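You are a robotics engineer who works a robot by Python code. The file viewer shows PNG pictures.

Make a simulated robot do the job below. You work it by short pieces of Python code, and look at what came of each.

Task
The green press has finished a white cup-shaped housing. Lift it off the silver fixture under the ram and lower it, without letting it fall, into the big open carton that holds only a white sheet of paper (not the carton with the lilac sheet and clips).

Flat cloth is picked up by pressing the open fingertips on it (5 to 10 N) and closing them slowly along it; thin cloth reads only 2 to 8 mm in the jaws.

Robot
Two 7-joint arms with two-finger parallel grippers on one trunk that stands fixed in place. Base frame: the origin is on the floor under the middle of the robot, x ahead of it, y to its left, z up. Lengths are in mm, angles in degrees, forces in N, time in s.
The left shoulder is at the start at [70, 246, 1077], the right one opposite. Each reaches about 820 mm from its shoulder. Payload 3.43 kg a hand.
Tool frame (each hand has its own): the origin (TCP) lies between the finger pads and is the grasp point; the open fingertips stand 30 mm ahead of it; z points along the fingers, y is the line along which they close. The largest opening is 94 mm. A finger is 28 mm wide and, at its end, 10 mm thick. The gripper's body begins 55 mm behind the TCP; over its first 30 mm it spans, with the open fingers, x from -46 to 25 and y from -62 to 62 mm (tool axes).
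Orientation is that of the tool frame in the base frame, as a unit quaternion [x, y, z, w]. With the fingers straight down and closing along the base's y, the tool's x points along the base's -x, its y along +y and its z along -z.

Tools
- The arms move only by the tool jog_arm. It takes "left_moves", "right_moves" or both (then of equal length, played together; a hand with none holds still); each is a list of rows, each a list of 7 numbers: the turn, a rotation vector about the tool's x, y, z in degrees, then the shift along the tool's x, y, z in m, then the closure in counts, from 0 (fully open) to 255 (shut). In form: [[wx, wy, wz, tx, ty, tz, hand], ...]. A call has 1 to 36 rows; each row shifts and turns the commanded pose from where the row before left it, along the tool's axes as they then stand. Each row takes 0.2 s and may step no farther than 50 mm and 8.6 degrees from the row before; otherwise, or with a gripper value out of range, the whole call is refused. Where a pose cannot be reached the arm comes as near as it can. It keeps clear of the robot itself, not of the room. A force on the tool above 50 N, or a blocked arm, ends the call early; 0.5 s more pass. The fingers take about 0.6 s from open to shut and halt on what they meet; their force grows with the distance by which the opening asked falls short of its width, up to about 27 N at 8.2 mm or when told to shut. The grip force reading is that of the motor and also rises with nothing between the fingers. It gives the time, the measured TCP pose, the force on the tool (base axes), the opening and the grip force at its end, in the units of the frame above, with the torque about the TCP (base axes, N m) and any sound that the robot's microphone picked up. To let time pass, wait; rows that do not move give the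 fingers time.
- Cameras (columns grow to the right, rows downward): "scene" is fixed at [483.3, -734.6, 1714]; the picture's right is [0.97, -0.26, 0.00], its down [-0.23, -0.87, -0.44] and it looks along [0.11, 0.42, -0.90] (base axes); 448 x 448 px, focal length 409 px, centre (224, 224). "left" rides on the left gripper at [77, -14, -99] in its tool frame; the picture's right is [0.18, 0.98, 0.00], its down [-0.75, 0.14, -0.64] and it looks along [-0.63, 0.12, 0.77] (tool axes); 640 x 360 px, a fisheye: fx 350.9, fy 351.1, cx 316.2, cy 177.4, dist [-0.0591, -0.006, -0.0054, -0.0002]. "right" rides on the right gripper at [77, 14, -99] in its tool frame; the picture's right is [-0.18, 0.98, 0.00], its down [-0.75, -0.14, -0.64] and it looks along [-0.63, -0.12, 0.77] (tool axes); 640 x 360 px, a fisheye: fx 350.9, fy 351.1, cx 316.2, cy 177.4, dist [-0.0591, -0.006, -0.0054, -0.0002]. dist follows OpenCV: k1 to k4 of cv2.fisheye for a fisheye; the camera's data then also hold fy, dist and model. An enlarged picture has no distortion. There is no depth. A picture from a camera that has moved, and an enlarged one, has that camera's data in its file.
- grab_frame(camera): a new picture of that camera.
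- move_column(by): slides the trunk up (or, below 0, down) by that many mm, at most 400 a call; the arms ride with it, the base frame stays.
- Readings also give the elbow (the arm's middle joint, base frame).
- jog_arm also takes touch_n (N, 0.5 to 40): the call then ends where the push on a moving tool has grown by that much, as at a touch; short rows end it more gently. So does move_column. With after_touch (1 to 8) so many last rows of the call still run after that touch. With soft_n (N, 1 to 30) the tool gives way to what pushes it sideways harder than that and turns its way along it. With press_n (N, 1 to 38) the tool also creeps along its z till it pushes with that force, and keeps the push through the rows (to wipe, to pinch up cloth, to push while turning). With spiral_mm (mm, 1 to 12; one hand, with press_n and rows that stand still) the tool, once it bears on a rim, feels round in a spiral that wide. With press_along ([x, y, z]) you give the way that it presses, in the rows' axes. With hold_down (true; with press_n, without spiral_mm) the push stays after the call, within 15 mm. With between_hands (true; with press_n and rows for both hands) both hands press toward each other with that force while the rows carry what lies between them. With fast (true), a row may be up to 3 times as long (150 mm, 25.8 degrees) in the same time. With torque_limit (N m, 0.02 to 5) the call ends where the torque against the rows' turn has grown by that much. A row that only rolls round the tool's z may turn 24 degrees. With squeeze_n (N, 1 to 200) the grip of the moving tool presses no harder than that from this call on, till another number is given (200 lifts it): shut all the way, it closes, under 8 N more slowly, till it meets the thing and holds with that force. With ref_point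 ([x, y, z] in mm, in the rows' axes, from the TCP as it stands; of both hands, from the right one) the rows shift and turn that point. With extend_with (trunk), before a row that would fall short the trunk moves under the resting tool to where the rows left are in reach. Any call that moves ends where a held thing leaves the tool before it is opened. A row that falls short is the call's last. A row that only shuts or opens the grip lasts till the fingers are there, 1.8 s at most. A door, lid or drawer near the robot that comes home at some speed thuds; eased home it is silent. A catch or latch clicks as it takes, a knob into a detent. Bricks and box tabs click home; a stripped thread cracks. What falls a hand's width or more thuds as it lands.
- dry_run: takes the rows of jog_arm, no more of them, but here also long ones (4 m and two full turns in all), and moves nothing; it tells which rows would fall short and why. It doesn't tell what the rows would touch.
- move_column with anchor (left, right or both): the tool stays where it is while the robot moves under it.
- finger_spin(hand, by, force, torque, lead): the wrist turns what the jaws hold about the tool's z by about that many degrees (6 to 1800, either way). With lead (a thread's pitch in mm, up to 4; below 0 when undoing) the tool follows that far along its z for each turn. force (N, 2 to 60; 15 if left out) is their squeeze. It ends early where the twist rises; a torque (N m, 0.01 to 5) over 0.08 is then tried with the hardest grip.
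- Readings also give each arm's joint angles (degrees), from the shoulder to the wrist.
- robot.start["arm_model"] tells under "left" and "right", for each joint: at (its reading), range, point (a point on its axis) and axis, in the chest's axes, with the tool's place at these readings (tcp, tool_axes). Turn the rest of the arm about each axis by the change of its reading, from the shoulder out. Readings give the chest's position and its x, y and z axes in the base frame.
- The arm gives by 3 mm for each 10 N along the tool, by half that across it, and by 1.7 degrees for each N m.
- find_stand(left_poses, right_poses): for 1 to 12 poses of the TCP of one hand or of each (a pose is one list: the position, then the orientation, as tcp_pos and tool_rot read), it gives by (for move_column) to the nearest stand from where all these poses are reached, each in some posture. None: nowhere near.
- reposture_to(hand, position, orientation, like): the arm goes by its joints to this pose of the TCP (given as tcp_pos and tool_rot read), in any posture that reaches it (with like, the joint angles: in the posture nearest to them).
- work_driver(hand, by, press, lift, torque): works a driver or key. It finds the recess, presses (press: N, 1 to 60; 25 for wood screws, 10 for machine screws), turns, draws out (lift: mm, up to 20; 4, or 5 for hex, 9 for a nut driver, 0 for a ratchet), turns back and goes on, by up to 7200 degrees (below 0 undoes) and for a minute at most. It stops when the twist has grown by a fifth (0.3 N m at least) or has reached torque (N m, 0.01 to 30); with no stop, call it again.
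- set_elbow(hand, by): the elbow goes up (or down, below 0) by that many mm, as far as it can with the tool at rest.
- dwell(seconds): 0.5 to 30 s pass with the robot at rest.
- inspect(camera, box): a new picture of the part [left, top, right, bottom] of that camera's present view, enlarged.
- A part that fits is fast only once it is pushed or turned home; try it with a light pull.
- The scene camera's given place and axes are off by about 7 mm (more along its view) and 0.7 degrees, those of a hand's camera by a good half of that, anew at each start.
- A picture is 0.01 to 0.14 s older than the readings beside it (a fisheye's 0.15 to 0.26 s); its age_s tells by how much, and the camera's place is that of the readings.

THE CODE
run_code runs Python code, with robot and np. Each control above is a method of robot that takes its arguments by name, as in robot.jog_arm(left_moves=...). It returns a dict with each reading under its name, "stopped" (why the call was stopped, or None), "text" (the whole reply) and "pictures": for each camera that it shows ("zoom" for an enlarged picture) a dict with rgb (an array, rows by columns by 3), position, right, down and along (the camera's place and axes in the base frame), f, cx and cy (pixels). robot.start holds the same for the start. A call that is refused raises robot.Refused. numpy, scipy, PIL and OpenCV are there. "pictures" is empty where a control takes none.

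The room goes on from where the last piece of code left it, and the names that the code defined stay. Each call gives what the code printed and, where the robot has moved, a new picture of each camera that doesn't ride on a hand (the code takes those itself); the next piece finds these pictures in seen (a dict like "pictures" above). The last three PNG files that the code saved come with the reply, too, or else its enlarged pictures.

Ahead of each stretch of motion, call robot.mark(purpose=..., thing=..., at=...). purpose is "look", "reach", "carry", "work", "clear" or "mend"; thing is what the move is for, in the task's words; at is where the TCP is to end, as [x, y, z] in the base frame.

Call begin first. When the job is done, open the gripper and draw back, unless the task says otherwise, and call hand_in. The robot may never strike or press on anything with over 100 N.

Request:
begin()

```text
The code runs in /workdir/runs/start0.
t: 0.0
left_tcp_pos: [518.0, -56.8, 1120.7]
left_tool_rot: [0.0, 1.0, 0.0, -0.001]
left_force: [0.2, 0.0, -0.6]
left_wrist_torque: [0.0, 0.01, -0.01]
left_finger_gap: 94.2
left_finger_force: 0.1
left_joint angles: [141.5, -14.2, 41.5, 51.3, 20.2, -110.3, 76.6]
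left_elbow: [257.1, 155.3, 1279.1]
right_tcp_pos: [327.0, -433.7, 1043.7]
right_tool_rot: [0.0, 1.0, 0.001, 0.001]
right_force: [-1.4, -0.5, 0.4]
right_wrist_torque: [-0.01, 0.02, 0.01]
right_finger_gap: 93.9
right_finger_force: 0.1
right_joint angles: [116.5, 99.4, 94.7, 122.5, 29.9, 163.9, 132.3]
right_elbow: [49.2, -536.5, 1072.8]
trunk travel left (down, up): [-657.0, 183.0]
chest position: [0.0, 0.1, 1076.3]
chest axes: [[1.0, -0.0002, -0.0001], [0.0002, 1.0, 0.0002], [0.0001, -0.0002, 1.0]]
at 0 s; pictures: scene
```

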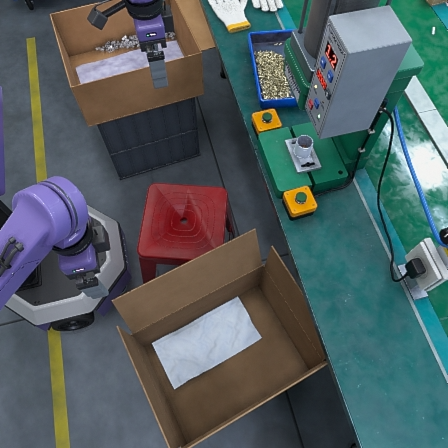

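```python
from PIL import Image
import json
print(robot.start.keys())
print(json.dumps(robot.start['arm_model'],default=str))
def save(p,name,scale=1):
    im=Image.fromarray(np.asarray(p['rgb']).astype(np.uint8))
    if scale!=1: im=im.resize((int(im.width*scale),int(im.height*scale)),Image.LANCZOS)
    im.save(name)
def meta(p): return {k:v for k,v in p.items() if k!='rgb'}
s0=robot.grab_frame(camera='scene')['pictures']['scene']
print(meta(s0))
save(s0,'s0.png',2.5)
l0=robot.grab_frame(camera='left')['pictures']['left'];print(meta(l0));save(l0,'l0.png',2)
r0=robot.grab_frame(camera='right')['pictures']['right'];print(meta(r0));save(r0,'r0.png',2)
```

```text
dict_keys(['stopped', 'text', 't', 'left_tcp_pos', 'left_tool_rot', 'left_force', 'left_wrist_torque', 'left_finger_gap', 'left_finger_force', 'left_joint angles', 'left_elbow', 'right_tcp_pos', 'right_tool_rot', 'right_force', 'right_wrist_torque', 'right_finger_gap', 'right_finger_force', 'right_joint angles', 'right_elbow', 'trunk travel left (down, up)', 'chest position', 'chest axes', 'pictures', 'arm_model'])
{"left": {"at": [141.51, -14.22, 41.47, 51.34, 20.15, -110.31, 76.59], "range": [[-66.0, 170.0], [-23.0, 147.0], [-147.0, 147.0], [2.0, 144.0], [-164.0, 164.0], [-164.0, 164.0], [-172.0, 172.0]], "point": [[69.9, 177.3, 0.0], [69.9, 246.5, 0.0], [122.3, 225.2, 65.9], [258.9, 156.4, 202.2], [344.8, 92.6, 231.9], [516.7, -56.3, 234.3], [516.7, -56.4, 179.3]], "axis": [[0.0, -1.0, 0.0002], [-0.7828, 0.0001, 0.6222], [-0.6032, 0.2454, -0.7589], [0.6329, 0.7263, -0.2681], [-0.7558, 0.6547, -0.0107], [-0.8425, -0.2005, 0.5], [-0.0004, 0.0005, 1.0]], "slides": [false, false, false, false, false, false, false], "tcp": [516.8, -56.4, 44.3], "tool_axes": [[-1.0, 0.0001, -0.0004], [0.0001, 1.0, -0.0005], [0.0004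, -0.0005, -1.0]]}, "right": {"at": [116.5, 99.35, 94.7, 122.48, 29.9, 163.87, 132.32], "range": [[-66.0, 170.0], [-23.0, 147.0], [-147.0, 147.0], [2.0, 144.0], [-164.0, 164.0], [-164.0, 164.0], [-172.0, 172.0]], "point": [[69.9, -176.8, 0.1], [69.9, -246.0, 0.1], [57.2, -331.7, -6.1], [52.8, -536.5, -5.6], [147.1, -521.7, 51.1], [326.7, -432.2, 158.3], [326.7, -432.2, 103.3]], "axis": [[0.0, -1.0, 0.0002], [0.4463, -0.0002, -0.8949], [-0.1454, -0.9867, -0.0723], [-0.5172, 0.0135, 0.8558], [0.7896, 0.3933, 0.471], [0.6406, 0.5834, -0.4993], [0.0006, 0.0009, -1.0]], "slides": [false, false, false, false, false, false, false], "tcp": [326.8, -432.1, -31.7], "tool_axes": [[-1.0, 0.0, -0.0006], [0.0, 1.0, 0.0009], [0.0006, 0.0009, -1.0]]}}
{'position': array([ 483.3, -734.6, 1714. ]), 'right': array([ 0.9664, -0.2569,  0.    ]), 'down': array([-0.2312, -0.8697, -0.436 ]), 'along': array([ 0.112 ,  0.4214, -0.8999]), 'f': 409.0, 'cx': 224.0, 'cy': 224.0, 'age_s': 0.037}
{'position': array([ 440.3,  -72.3, 1220.3]), 'right': array([-1.818e-01,  9.834e-01, -8.000e-04]), 'down': array([0.7528, 0.1397, 0.6432]), 'along': array([ 0.6327,  0.1163, -0.7657]), 'f': 350.9, 'cx': 316.2, 'cy': 177.4, 'fy': 351.1, 'dist': array([-0.0591, -0.006 , -0.0054, -0.0002]), 'model': 'fisheye', 'age_s': 0.193}
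{'position': array([ 251.4, -418.7, 1144.1]), 'right': array([ 1.847e-01,  9.828e-01, -3.000e-04]), 'down': array([ 0.7525, -0.1413,  0.6432]), 'along': array([ 0.6321, -0.119 , -0.7657]), 'f': 350.9, 'cx': 316.2, 'cy': 177.4, 'fy': 351.1, 'dist': array([-0.0591, -0.006 , -0.0054, -0.0002]), 'model': 'fisheye', 'age_s': 0.208}
at 0 s; pictures: s0.png, l0.png, r0.png
```

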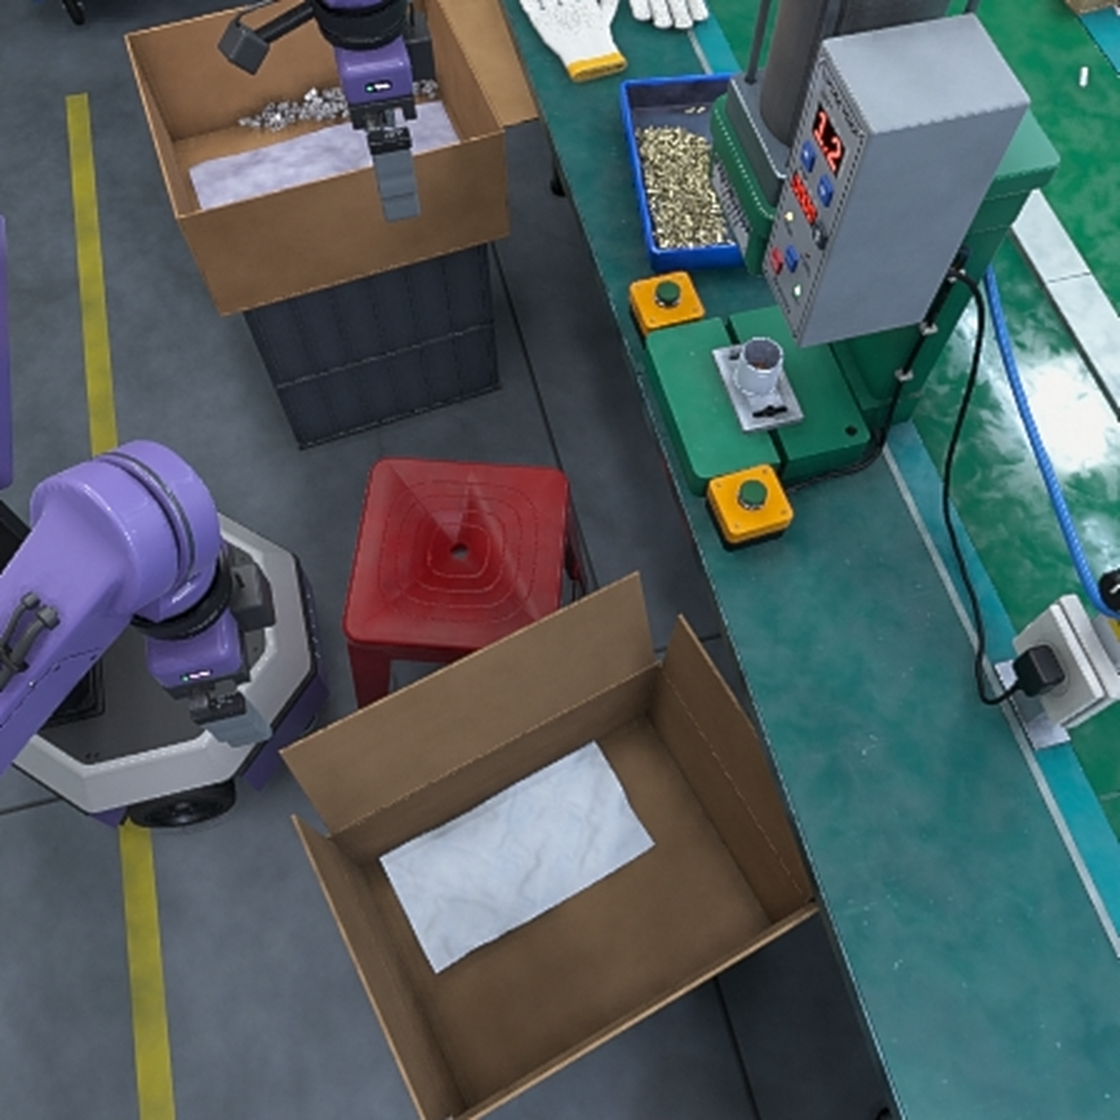

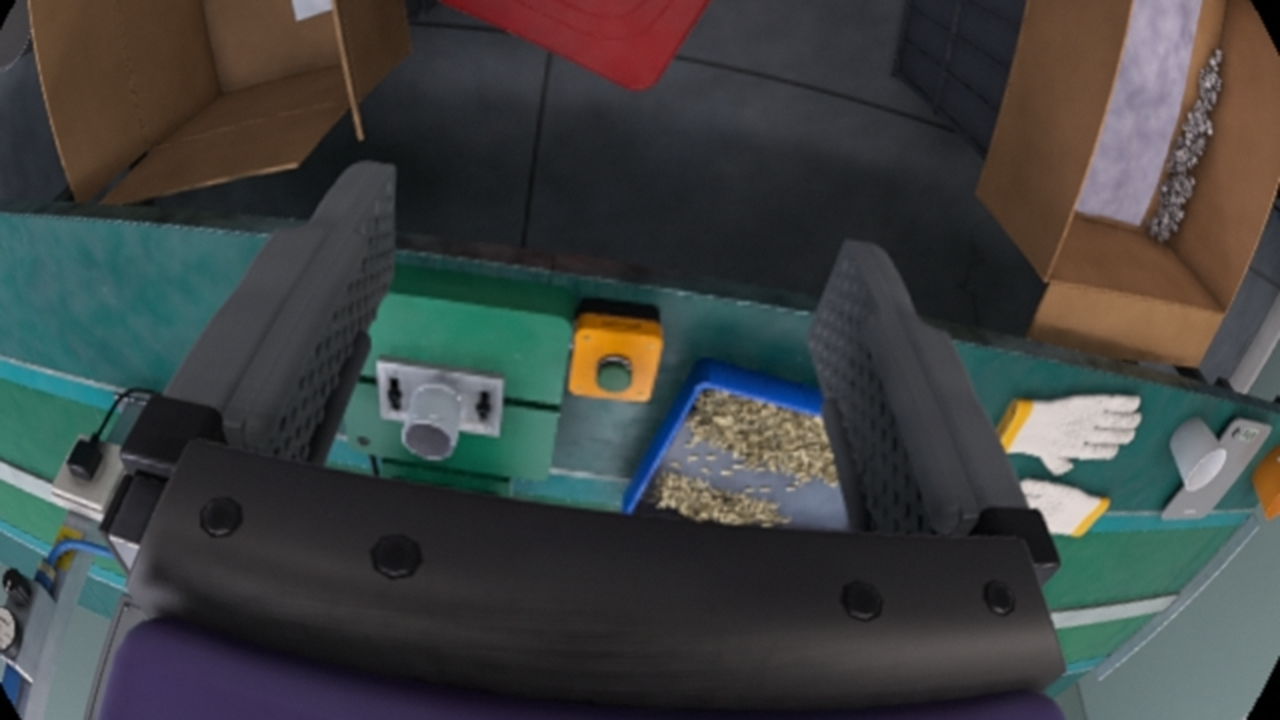

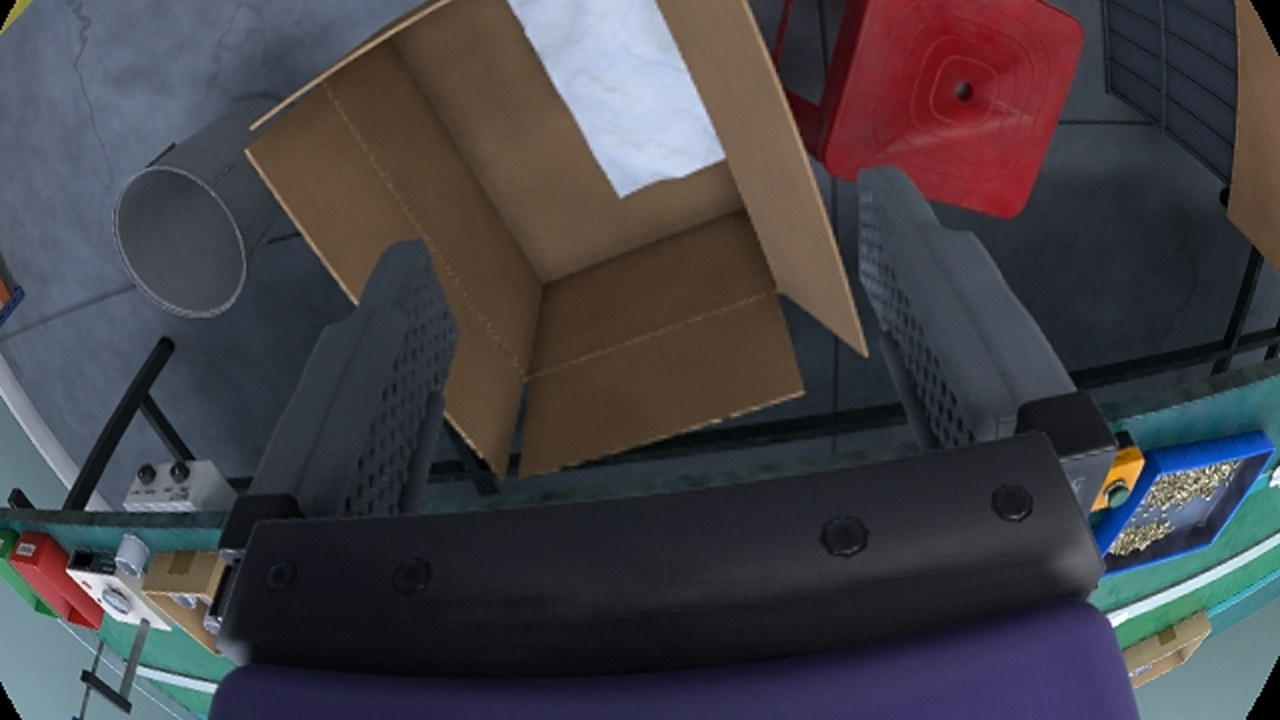

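```python
z1=robot.inspect(camera='scene',box=[266,115,341,190])['pictures']['zoom'];print(meta(z1),z1['rgb'].shape);save(z1,'z1.png',2)
z2=robot.inspect(camera='left',box=[170,160,270,250])['pictures']['zoom'];print(meta(z2),z2['rgb'].shape);save(z2,'z2.png',2)
z3=robot.inspect(camera='scene',box=[230,0,448,230])['pictures']['zoom'];print(meta(z3),z3['rgb'].shape);save(z3,'z3.png',2)
```

```text
{'position': array([ 483.3, -734.6, 1714. ]), 'right': array([ 0.9664, -0.2569,  0.    ]), 'down': array([-0.2312, -0.8697, -0.436 ]), 'along': array([ 0.112 ,  0.4214, -0.8999]), 'f': 2442.9, 'cx': -250.9, 'cy': 651.1, 'age_s': 0.037} (448, 448, 3)
{'position': array([ 440.3,  -72.3, 1220.3]), 'right': array([-1.818e-01,  9.834e-01, -8.000e-04]), 'down': array([0.7528, 0.1397, 0.6432]), 'along': array([ 0.6327,  0.1163, -0.7657]), 'f': 1975.9, 'cx': 902.0, 'cy': 148.6, 'age_s': 0.193} (640, 640, 3)
{'position': array([ 483.3, -734.6, 1714. ]), 'right': array([ 0.9664, -0.2569,  0.    ]), 'down': array([-0.2312, -0.8697, -0.436 ]), 'along': array([ 0.112 ,  0.4214, -0.8999]), 'f': 796.6, 'cx': 11.7, 'cy': 436.3, 'age_s': 0.037} (448, 448, 3)
at 0 s; pictures: z1.png, z2.png, z3.png
```

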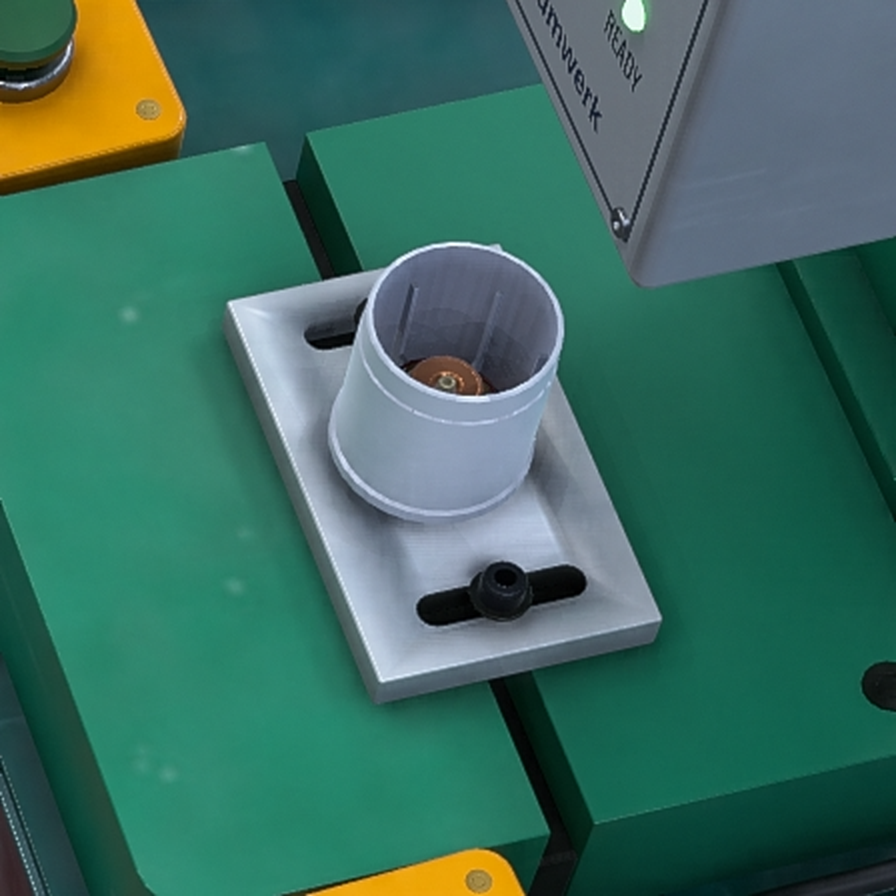

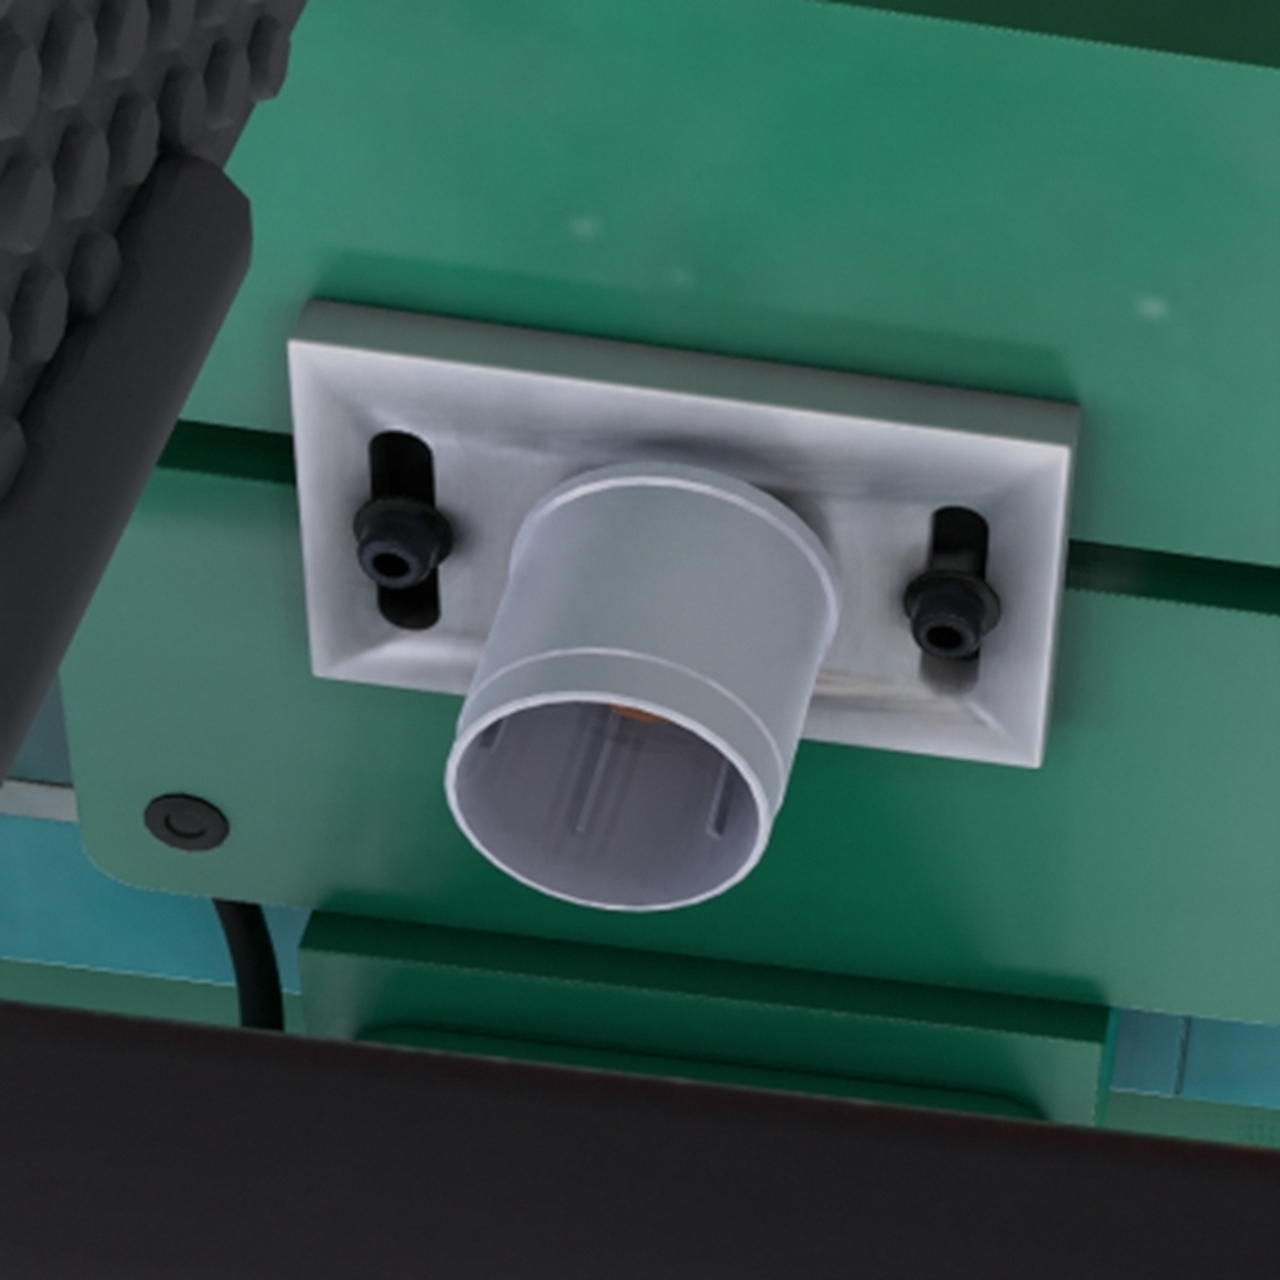

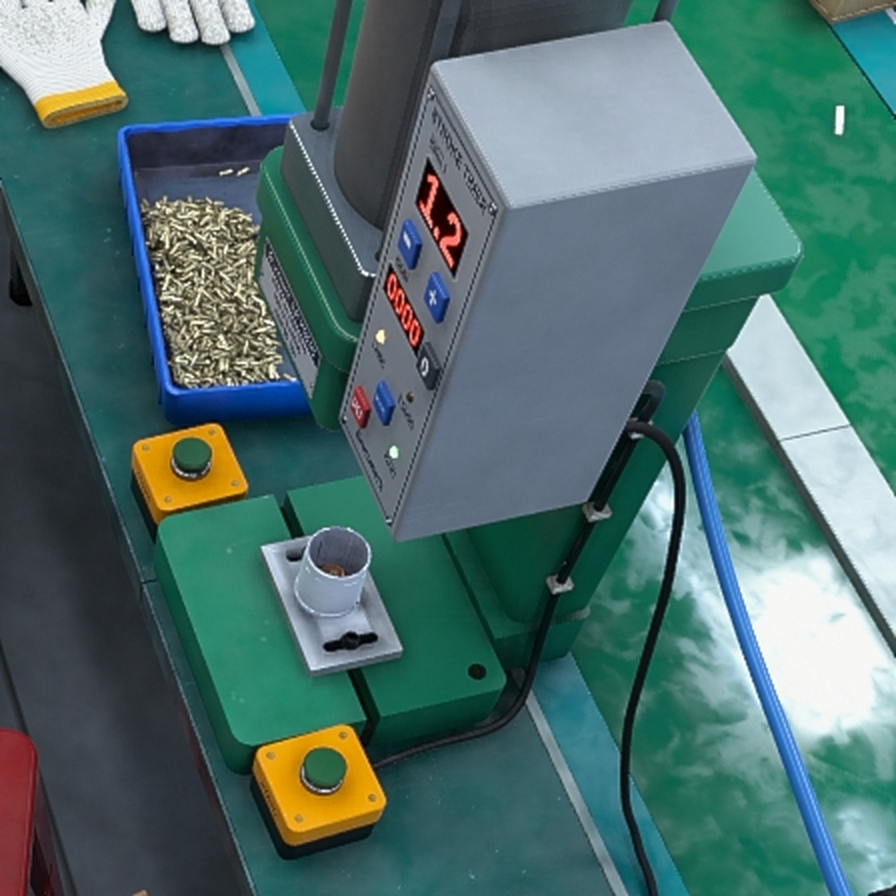

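```python
import cv2
from scipy.spatial.transform import Rotation as Rot
np.set_printoptions(precision=1,suppress=True)
def ray(p,u,v,s=1):
    u=(u+0.5)/s-0.5;v=(v+0.5)/s-0.5
    if p.get('model')=='fisheye':
        K=np.array([[p['f'],0,p['cx']],[0,p['fy'],p['cy']],[0,0,1]])
        x,y=cv2.fisheye.undistortPoints(np.array([[[u,v]]],float),K,np.array(p['dist']))[0,0]
    else:
        x=(u-p['cx'])/p['f'];y=(v-p['cy'])/p['f']
    d=np.array(p['along'])+x*np.array(p['right'])+y*np.array(p['down'])
    return np.array(p['position'],float),d/np.linalg.norm(d)
def tri(*rs):
    A=np.zeros((3,3));b=np.zeros(3)
    for o,d in rs:
        M=np.eye(3)-np.outer(d,d);A+=M;b+=M@o
    X=np.linalg.solve(A,b)
    return X,[round(float(np.linalg.norm(np.cross(X-o,d))),1) for o,d in rs]
def atz(r,z):
    o,d=r;return o+d*(z-o[2])/d[2]
def proj(p,X,s=1):
    q=np.array(X,float)-np.array(p['position']);c=np.array([q@p['right'],q@p['down'],q@p['along']])
    if p.get('model')=='fisheye':
        K=np.array([[p['f'],0,p['cx']],[0,p['fy'],p['cy']],[0,0,1]])
        uv=cv2.fisheye.distortPoints(np.array([[c[:2]/c[2]]]),K,np.array(p['dist']))[0,0]
    else: uv=np.array([p['cx']+p['f']*c[0]/c[2],p['cy']+p['f']*c[1]/c[2]])
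    return (uv+0.5)*s-0.5
for n,a,b in [('x-y+',(229,302),(1069,448)),('x-y-',(383,682),(290,341)),('x+y-',(661,618),(314,674)),('x+y+',(499,245),(1039,767)),('rim',(465,322),(608,800)),('screw',(505,577),(390,565)),('spot',(128,314),(1151,307)),('bolt',(892,685),(186,822))]:
    print(n,*tri(ray(z1,*a,2),ray(z2,*b,2)))
print('carton')
for n,a,b in [('floor x+y+',(648,712),(746,211)),('floor x+y-',(772,920),(543,283)),('paper x+y-',(654,845),(622,198)),('fold x+y+',(662,662),(778,291)),('flap y+ tip',(638,572),(867,356)),('flapx+ tip y+',(681,616),(803,393)),('stool c',(459,550),(963,90)),('fold x+y-',(812,903),(527,379))]:
    print(n,*tri(ray(s0,*a,2.5),ray(r0,*b,2)))
print('button',*tri(ray(z3,191,455,2),ray(l0,614,377,2)))
```

```text
x-y+ [ 823.7 -107.   809.5] [1.6, 1.6]
x-y- [ 823.7 -213.2  809. ] [1.6, 1.6]
x+y- [ 888.4 -213.4  809.9] [1.8, 1.8]
x+y+ [ 889.  -107.5  809.8] [1.9, 1.9]
rim [ 852.6 -159.4  858.8] [1.5, 1.5]
screw [ 855.6 -199.   817.6] [1.8, 1.8]
spot [803.4 -98.2 800.7] [1.6, 1.6]
bolt [ 935.5 -238.   800.9] [1.8, 1.8]
carton
floor x+y+ [ 712.3 -348.1  323.7] [4.2, 4.2]
floor x+y- [ 791.4 -652.1  298.4] [2.5, 2.5]
paper x+y- [ 673.4 -515.7  297.9] [2.8, 2.8]
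fold x+y+ [ 720.2 -337.9  501.1] [1.8, 1.8]
flap y+ tip [ 696.7 -275.6  655.5] [0.1, 0.1]
flapx+ tip y+ [ 726.5 -341.7  661.4] [0.6, 0.6]
stool c [ 508.4 -102.7  468.7] [2.2, 2.2]
fold x+y- [ 799.8 -656.6  496.5] [0.3, 0.3]
button [797.4 -21.8 816.1] [1.0, 1.0]
at 0 s; pictures: none, as the robot has not moved
```

```python
z4=robot.inspect(camera='scene',box=[270,20,390,140])['pictures']['zoom'];save(z4,'z4.png',2.5)
z5=robot.inspect(camera='scene',box=[105,218,335,448])['pictures']['zoom'];save(z5,'z5.png',2.5)
z6=robot.inspect(camera='scene',box=[75,0,185,110])['pictures']['zoom'];save(z6,'z6.png',2.5)
```

```text
at 0 s; pictures: z4.png, z5.png, z6.png
```

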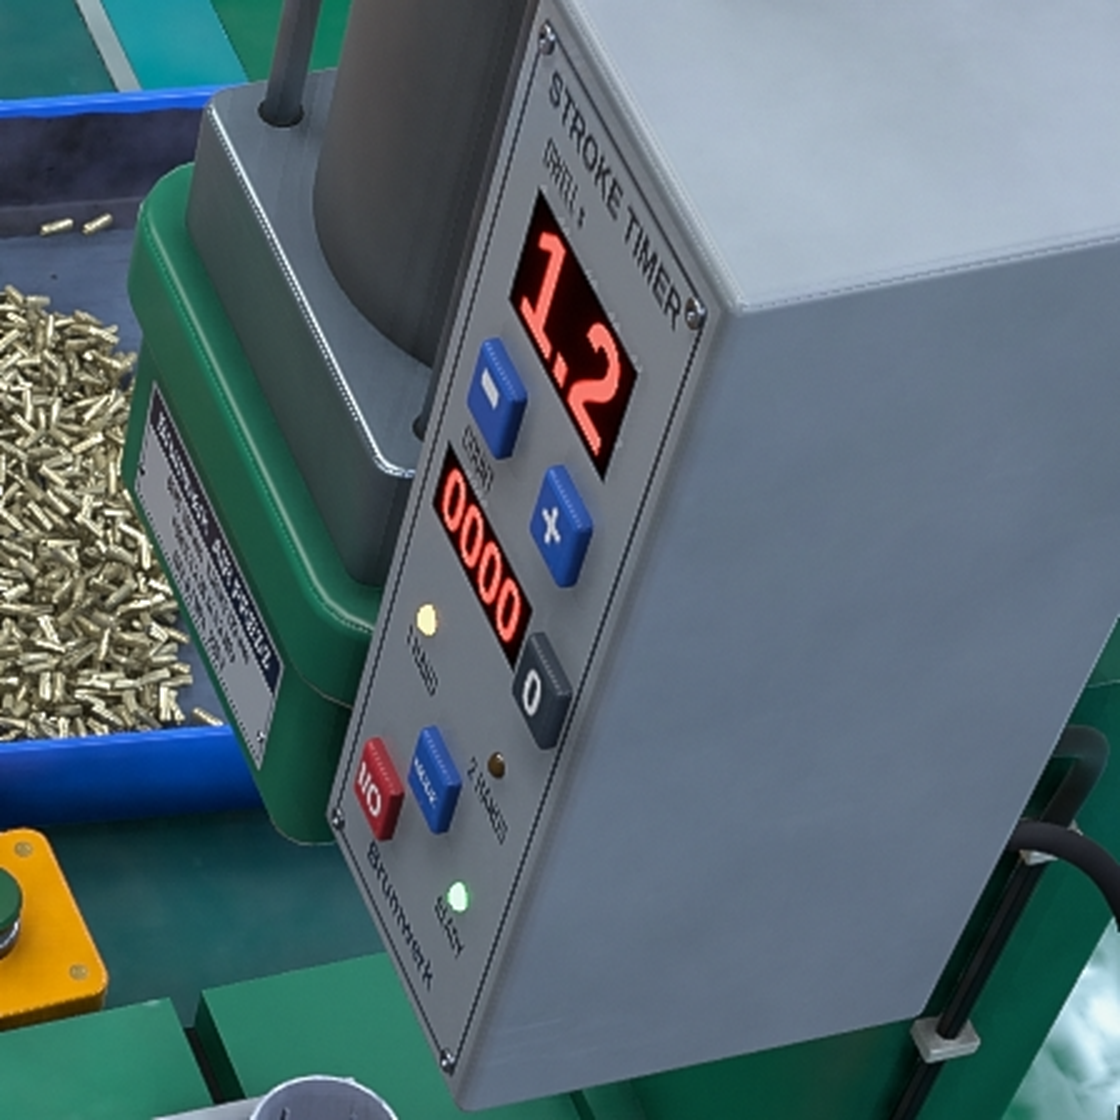

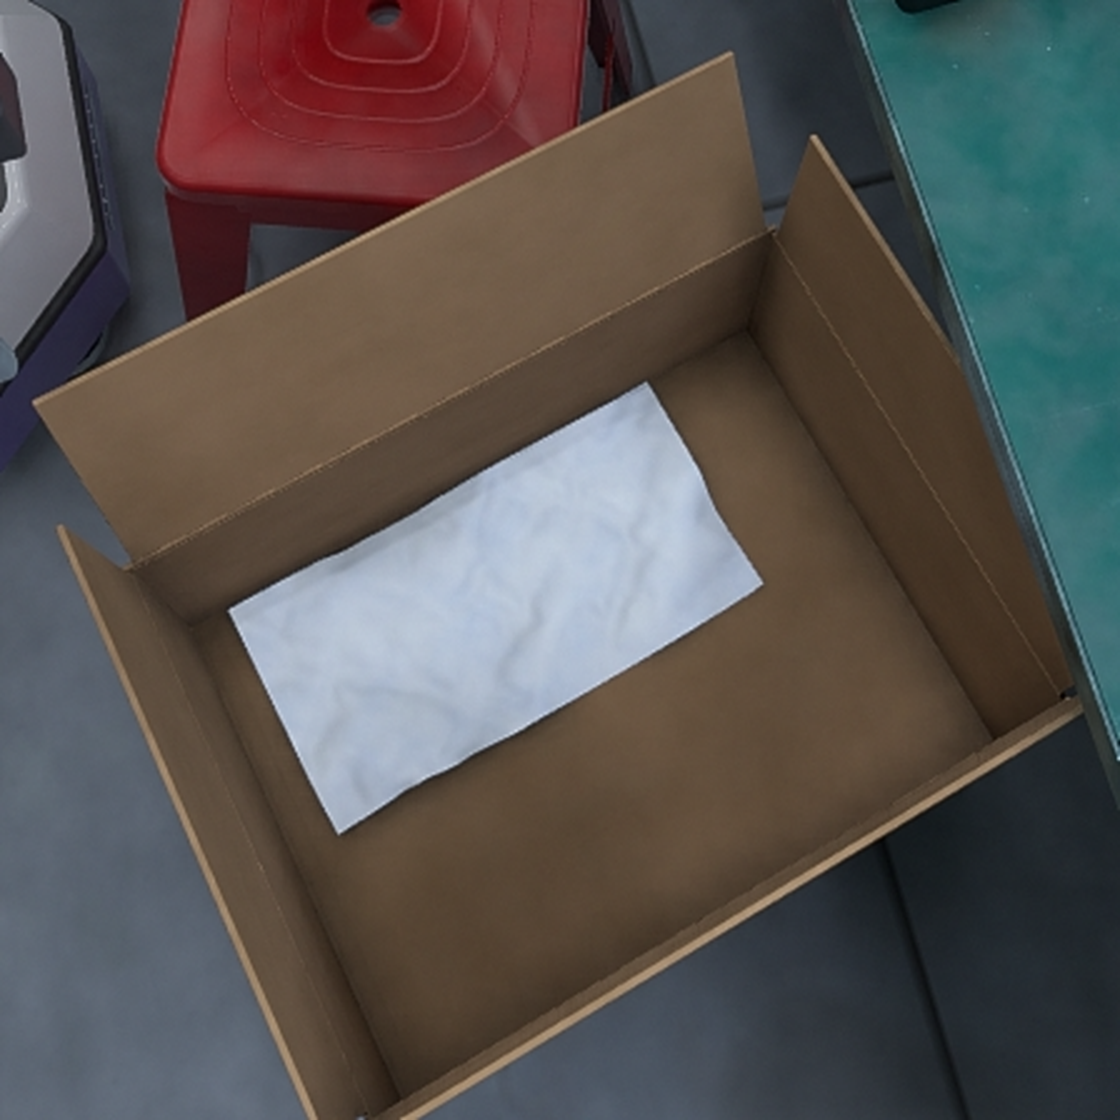

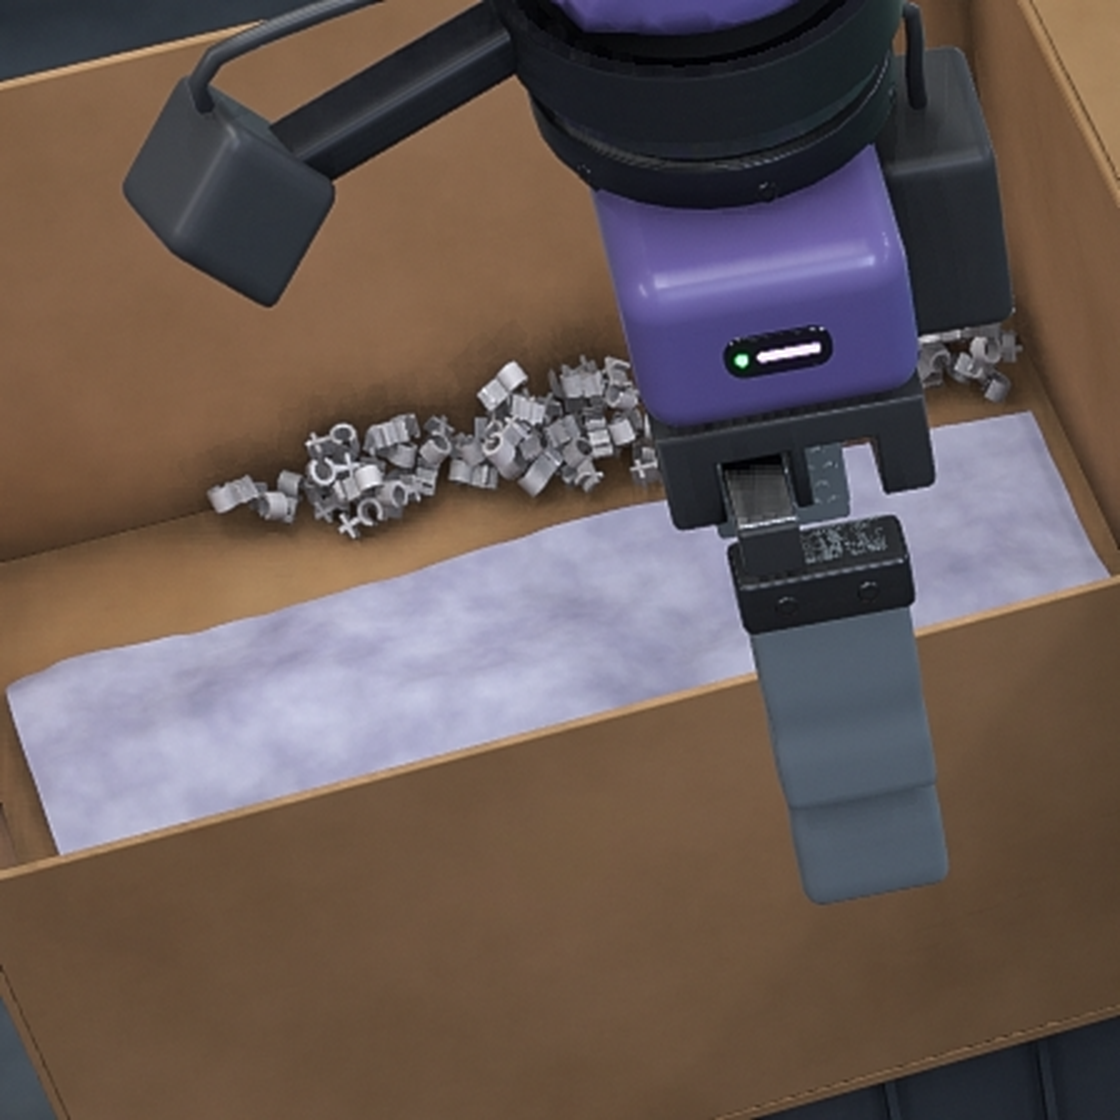

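```python
from scipy.optimize import least_squares
def sym(p,a,b,s,yc=-160):
    r=least_squares(lambda v:np.r_[proj(p,[v[0],yc+v[1],v[2]],s)-a,proj(p,[v[0],yc-v[1],v[2]],s)-b],[800,40,1000]);return r.x,r.cost
print('plate top',sym(z4,(155,380),(285,655),2.5))
print('plate bot',sym(z4,(133,485),(260,770),2.5))
print('head bot',sym(z4,(122,480),(275,835),2.5))
print('rods',sym(z4,(283,115),(433,425),2.5))
def aty(r,y):
    o,d=r;return o+d*(y-o[1])/d[1]
def atx(r,x):
    o,d=r;return o+d*(x-o[0])/d[0]
for y in(-215,-225,-235):
    P=aty(ray(z4,335,835,2.5),y);print('timer box inner bottom',P,'outer',atx(ray(z4,465,1108,2.5),P[0]))
print('bench edge')
print(tri(ray(z3,145,580,2),ray(l0,552,272,2)))
print('press base front top', atz(ray(z3,160,525,2),800),atz(ray(z3,235,742,2),800), atz(ray(l0,480,303,2),800))
print('button right',atz(ray(z3,323,768,2),816), atz(ray(z3,252,755,2),795),atz(ray(z3,385,800,2),795))
for n,uv,z in [('floor x+y+',(750,333),300),('floor x-y+',(190,625),300),('floor x+y-',(995,738),300),('floor x-y-',(400,1095),300),('fold x+y+',(775,230),499),('fold x-y+',(130,568),499),('fold x+y-',(1062,697),499),('fold x-y-',(362,1115),499),('flap y+ a',(732,53),655),('flap y+ b',(35,402),655),('flap x- a',(60,526),660),('flap x- b',(312,1119),660),('flap x+',(814,136),661),('flap y- a',(1080,705),660),('flap y- b',(390,1119),660),('paper',(648,382),300),('paper',(763,583),300),('paper',(338,834),300),('paper',(228,610),300)]:
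    print(n,atz(ray(z5,*uv,2.5),z))
print('flap y- from right cam', atz(ray(r0,505,477,2),660),atz(ray(r0,246,152,2),660),atz(ray(r0,250,128,2),660), atz(ray(r0,520,478,2),660))
print('fold x-y-',tri(ray(z5,362,1115,2.5),ray(r0,322,80,2)), 'floor', tri(ray(z5,400,1095,2.5),ray(r0,392,37,2)))
```

```text
plate top (array([ 781.2,   41.8, 1100.9]), np.float64(3.186710976665787))
plate bot (array([ 780.8,   43.8, 1068.7]), np.float64(0.044789039874390334))
head bot (array([ 782.5,   54.6, 1059.6]), np.float64(5.548733248653228))
rods (array([ 800.8,   45.4, 1162. ]), np.float64(4.24075713253215))
timer box inner bottom [ 796.6 -215.  1055.6] outer [ 796.6 -294.5 1058.2]
timer box inner bottom [ 790.6 -225.  1068.3] outer [ 790.6 -303.  1070.8]
timer box inner bottom [ 784.6 -235.  1080.9] outer [ 784.6 -311.5 1083.5]
bench edge
(array([748.6, -80.5, 759.5]), [0.2, 0.2])
press base front top [761.7 -65.  800. ] [ 757.4 -249.1  800. ] [ 758.1 -130.7  800. ]
button right [ 801.5 -290.8  816. ] [ 766.7 -258.9  795. ] [ 840.1 -313.6  795. ]
floor x+y+ [ 716.3 -343.6  300. ]
floor x-y+ [ 282.3 -443.7  300. ]
floor x+y- [ 793.  -655.9  300. ]
floor x-y- [ 359.6 -760.1  300. ]
fold x+y+ [ 719.3 -336.8  499. ]
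fold x-y+ [ 281.6 -442.7  499. ]
fold x+y- [ 795.  -655.6  499. ]
fold x-y- [ 355.3 -760.5  499. ]
flap y+ a [ 697.4 -276.1  655. ]
flap y+ b [ 272.  -379.3  655. ]
flap x- a [ 276.3 -450.4  660. ]
flap x- b [ 349.4 -752.7  660. ]
flap x+ [ 726.4 -341.1  661. ]
flap y- a [ 761.1 -672.1  660. ]
flap y- b [ 384.5 -762.   660. ]
paper [ 633.8 -359.8  300. ]
paper [ 672.3 -518.1  300. ]
paper [ 353.3 -601.2  300. ]
paper [ 309.4 -440.5  300. ]
flap y- from right cam [ 795.  -662.4  660. ] [ 374.3 -770.   660. ] [ 355.3 -756.5  660. ] [ 799.1 -646.3  660. ]
fold x-y- (array([ 361.1, -757.7,  511.3]), [5.2, 5.2]) floor (array([ 368.7, -754.6,  306.3]), [10.1, 10.1])
at 0 s; pictures: none, as the robot has not moved
```

```python
print('flange',tri(ray(z1,430,438,2),ray(z2,676,598,2)))
AM=robot.start['arm_model']
def fk(q,zc,side='right'):
    m=AM[side];R=np.eye(3);t=np.zeros(3);pts=[];axs=[]
    for i in range(7):
        p=np.array(m['point'][i]);a=np.array(m['axis'][i]);a=a/np.linalg.norm(a)
        pts.append(R@p+t);axs.append(R@a)
        Ri=Rot.from_rotvec(a*np.radians(q[i]-m['at'][i])).as_matrix()
        t=R@(p-Ri@p)+t;R=R@Ri
    off=np.array([0,0,zc])
    return R@np.array(m['tcp'])+t+off,R@np.array(m['tool_axes']).T,np.array(pts)+off,np.array(axs)
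q0=np.array(AM['right']['at']);lo,hi=np.array(AM['right']['range']).T
print(fk(q0,1076.3)[:3])
def Rgrip(pitch,yaw=0,camup=False):
    p=np.radians(pitch);z=np.array([np.cos(p),0,-np.sin(p)]);y=np.array([0,-1. if camup else 1.,0]);x=np.cross(y,z)
    return Rot.from_euler('z',yaw,degrees=True).as_matrix()@np.c_[x,y,z]
def ik(P,R,zc,qs,w=0.02):
    def f(q):
        p,r,_,_=fk(q,zc);return np.r_[p-P,200*Rot.from_matrix(r@R.T).as_rotvec(),w*(q-qs)]
    s=least_squares(f,np.clip(qs,lo+.1,hi-.1),bounds=(lo,hi));return s.x,np.linalg.norm(s.fun[:6])
for cu in (False,True):
  for pit in (0,10,20,25,30,35):
    R=Rgrip(pit,6,cu);P=np.array([854,-160,838])-R[:,2]*15
    zc=838+205*np.sin(np.radians(pit))+20
    q,e=ik(P,R,zc,q0);print(cu,pit,round(zc),q,round(e,1),fk(q,zc)[2][3])
```

```text
flange (array([ 852.6, -159.5,  818.7]), [2.7, 2.7])
(array([ 326.8, -432.1, 1044.6]), array([[-1.,  0.,  0.],
       [ 0.,  1.,  0.],
       [-0.,  0., -1.]]), array([[  69.9, -176.8, 1076.4],
       [  69.9, -246. , 1076.4],
       [  57.2, -331.7, 1070.2],
       [  52.8, -536.5, 1070.7],
       [ 147.1, -521.7, 1127.4],
       [ 326.7, -432.2, 1234.6],
       [ 326.7, -432.2, 1179.6]]))
False 0 858 [ 68.5  10.3 147.   43.7  33.4  16.9 172. ] 35.6 [ 346.8 -281.8  775.8]
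False 10 894 [ 69.2   9.8 147.   43.3  26.3  31.  172. ] 32.9 [ 348.1 -279.2  815. ]
False 20 928 [ 71.4   7.4 147.   38.9  20.3  41.9 172. ] 25.4 [ 352.  -267.3  859.6]
False 25 945 [ 73.2   5.6 147.   34.7  18.   45.8 172. ] 20.2 [ 354.5 -257.9  884.9]
False 30 960 [ 87.6  -5.7 147.    2.   22.6  35.8 172. ] 12.2 [ 357.2 -201.2  973.6]
False 35 976 [ 87.8  -5.4 117.    2.   50.9  39.6 171.9] 3.3 [ 356.  -192.5  978. ]
True 0 858 [ 78.2   0.2 147.    2.  164.   46.4 172. ] 150.8 [ 358.5 -230.7  823.5]
True 10 894 [ 76.6  -0.2 147.    2.  164.   40.5 172. ] 166.6 [ 357.3 -228.8  850.7]
True 20 928 [ 75.2  -0.7 147.    2.  164.   33.6 172. ] 182.6 [ 356.  -226.2  878.3]
True 25 945 [ 74.6  -1.  147.    2.  164.   29.8 172. ] 190.7 [ 355.3 -224.6  892. ]
True 30 960 [ 74.1  -1.4 147.    2.  164.   25.8 172. ] 198.8 [ 354.8 -222.7  905.6]
True 35 976 [ 80.6  20.4 147.    2.   37.7 164.  172. ] 434.3 [ 347.4 -331.5  955.2]
at 0 s; pictures: none, as the robot has not moved
```

```python
rng=np.random.default_rng(0)
def allik(P,R,zc,n=25):
    out=[]
    for k in range(n):
        qs=lo+(hi-lo)*rng.random(7)
        q,e=ik(P,R,zc,qs,w=0.001)
        if e<1: out.append(q)
    return out
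for cu in (False,True):
  for pit in (15,28):
    R=Rgrip(pit,6,cu);P=np.array([854,-160,838])-R[:,2]*15
    zc=838+205*np.sin(np.radians(pit))+20
    print('camup',cu,'pitch',pit,zc)
    for q in sorted(allik(P,R,zc),key=lambda q:q[2]): print('   ',q,fk(q,zc)[2][3])
```

```text
camup False pitch 15 911.0579042460167
    [109.8 -23.  -35.   49.9 -37.2  17.6  67.2] [ 335.1 -148.6  981. ]
    [ 114.2  -13.9  -13.6   49.9  164.   -13.  -140.1] [ 339.7 -183.4 1000.7]
    [114.5  -2.1   9.9  49.9   8.9  12.1 -22.6] [ 345.  -230.2 1004.8]
    [112.6   4.5  23.6  49.9  22.5  14.4 -51.9] [ 347.7 -256.7  997.3]
    [ 111.1    7.4   30.3   49.9 -145.6  -16.   124.4] [ 348.8 -268.4  991.3]
    [104.6  14.8  50.9  49.9  29.6  21.4 -90.6] [ 351.2 -297.6  965.4]
    [  98.1   18.5   67.4   49.9   27.7   25.7 -106.9] [ 351.9 -312.1  939.6]
    [  92.6   20.1   80.    49.9 -140.4  -28.7   76.9] [ 351.8 -317.9  918.8]
    [  86.8   20.4   92.7   49.9 -142.4  -31.5   68.5] [ 351.2 -319.2  897.1]
    [  81.4   19.6  104.7   49.9 -144.9  -34.    60.8] [ 350.2 -316.3  876.6]
    [  81.    19.5  105.7   49.9   17.4   34.1 -137.2] [ 350.1 -315.9  874.9]
    [  76.4   17.9  116.4   49.9   13.6   36.1 -145.1] [ 348.8 -309.5  857.2]
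    [  73.4   16.2  123.9   49.9   10.9   37.4 -150.6] [ 347.7 -303.1  845.6]
    [  73.    15.9  125.    49.9   10.5   37.5 -151.4] [ 347.5 -302.   844. ]
    [  65.7    8.5  147.    49.9    1.5   40.5 -167.7] [ 343.3 -272.9  814.9]
camup False pitch 28 954.2416703711076
    [101.3 -23.  -50.6  39.1 100.7 -23.9 -38.1] [ 343.7 -154.   989.9]
    [ 105.7  -18.3  -32.5   39.1 -108.    17.6  133. ] [ 346.1 -170.4 1006.3]
    [106.6 -17.  -28.2  39.1  75.  -16.1 -37.2] [ 346.7 -175.1 1009.5]
    [109.1  -5.9   2.2  39.   -0.4  -9.2   5. ] [ 351.6 -215.  1020.8]
    [106.9   3.   26.4  39.  -60.7 -14.7  44. ] [ 354.9 -247.8 1013.1]
    [106.    4.5  31.1  39.  -67.5 -16.3  46.9] [ 355.5 -253.6 1010. ]
    [ 104.8    6.4   37.1   39.1   95.7   18.5 -139.8] [ 356.1 -260.5 1005.3]
    [101.2  10.   51.   39.  -87.8 -23.6  51.5] [ 357.1 -273.8  992.2]
    [  99.1   11.5   58.1   39.1   73.3   26.2 -141.7] [ 357.5 -279.3  984.4]
    [  98.    12.2   61.5   39.1   70.2   27.4 -142.5] [ 357.6 -281.6  980.4]
    [  92.5   14.1   77.5   39.1   57.    32.8 -147.6] [ 357.7 -288.7  960.8]
    [  87.4   14.6   91.8   39.1   46.2   37.2 -153. ] [ 357.3 -290.4  942.5]
    [  86.6   14.6   94.    39.1   44.6   37.9 -153.9] [ 357.2 -290.2  939.6]
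    [  76.3   11.1  124.5   39.1 -133.2  -45.6   36.4] [ 354.6 -277.6  902.6]
camup True pitch 15 911.0579042460167
    [109.8 -23.  -35.   49.9 151.8 -17.6  75.9] [ 335.1 -148.6  981. ]
    [113.2 -16.8 -20.1  49.9 158.5 -14.2  52.6] [ 338.2 -171.9  996.1]
    [114.  -14.4 -14.8  49.9 162.9 -13.1  42.3] [ 339.4 -181.4 1000. ]
    [114.2 -13.9 -13.6  49.9 164.  -13.   39.9] [ 339.7 -183.5 1000.7]
    [114.2 -13.9 -13.6  49.9 164.  -13.   39.9] [ 339.7 -183.5 1000.7]
    [114.2 -13.9 -13.6  49.9 164.  -12.9  39.9] [ 339.7 -183.5 1000.7]
    [114.2 -13.9 -13.6  49.9 164.  -12.9  39.9] [ 339.7 -183.5 1000.7]
    [ 114.5   -1.8   10.6   49.9 -164.   -12.2  -18.2] [ 345.1 -231.4 1004.6]
    [ 114.1   -0.2   13.8   49.9 -159.9  -12.6  -25.6] [ 345.8 -237.9 1003.4]
    [ 114.1    0.1   14.4   49.9 -159.2  -12.7  -26.9] [ 346.  -239.1 1003.1]
    [108.1  11.5  40.8  49.9  29.1  18.7 101.4] [ 350.2 -284.8  979.2]
    [106.7  13.   45.2  49.9  29.6  19.9  96. ] [ 350.7 -290.7  973.5]
    [102.6  16.2  56.4  49.9  29.3  22.8  83.6] [ 351.5 -303.3  957.2]
    [97.  18.9 69.8 49.9 27.3 26.3 71. ] [ 351.9 -313.6  935.7]
    [  97.    18.9   69.9   49.9 -139.3  -26.3  -95.8] [ 351.9 -313.6  935.7]
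    [  91.5   20.2   82.3   49.9 -140.7  -29.2 -104.7] [ 351.8 -318.5  914.8]
    [88.9 20.4 88.  49.9 22.8 30.5 56. ] [ 351.5 -319.3  904.9]
    [84.7 20.2 97.4 49.9 20.  32.5 48.9] [ 350.9 -318.6  888.9]
    [ 82.2  19.8 103.   49.9  18.2  33.6  44.7] [ 350.4 -317.   879.4]
    [ 78.7  18.8 110.9  49.9  15.6  35.1  38.9] [ 349.5 -313.2  866.3]
    [ 75.4  17.4 118.8  49.9  12.8  36.5  33.1] [ 348.5 -307.6  853.5]
camup True pitch 28 954.2416703711076
    [  72.5  -20.9 -138.1   39.1  -41.7   47.2  -31.8] [ 341.3 -161.1  892.3]
    [109.1  -8.3  -3.9  39.   20.3  -9.6 170.6] [ 350.6 -206.4 1020.3]
    [ 109.1   -5.4    3.5   39.    -4.6   -9.3 -172. ] [ 351.8 -216.8 1020.8]
    [108.2  -0.2  17.3  39.1 130.   11.8  29.1] [ 353.8 -236.  1017.8]
    [99.8 11.  55.5 39.1 75.7 25.3 38.9] [ 357.4 -277.5  987.2]
    [98.5 11.9 59.7 39.1 71.8 26.8 37.9] [ 357.5 -280.4  982.5]
    [  97.4   12.4   63.3   39.   -96.9  -28.  -128.9] [ 357.6 -282.5  978.4]
    [96.2 13.  66.7 39.1 65.7 29.2 35.9] [ 357.7 -284.5  974.1]
    [91.1 14.4 81.7 39.1 53.8 34.2 30.9] [ 357.7 -289.6  955.5]
    [  87.3   14.6   92.2   39.  -114.8  -37.3 -134. ] [ 357.3 -290.3  942.1]
    [ 83.9  14.2 101.6  39.1  39.1  40.   23. ] [ 356.7 -288.9  929.9]
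    [ 80.7  13.3 110.8  39.1  32.6  42.4  19. ] [ 356.  -285.7  918.5]
    [ 71.7   6.8 141.6  39.1  10.9  48.7   4.5] [ 352.3 -261.8  885.5]
    [ 71.2   6.1 143.8  39.1   9.4  49.    3.5] [ 351.9 -259.5  883.8]
    [ 70.5   5.1 147.   39.1   7.2  49.5   1.9] [ 351.5 -255.8  881.2]
at 0 s; pictures: none, as the robot has not moved
```

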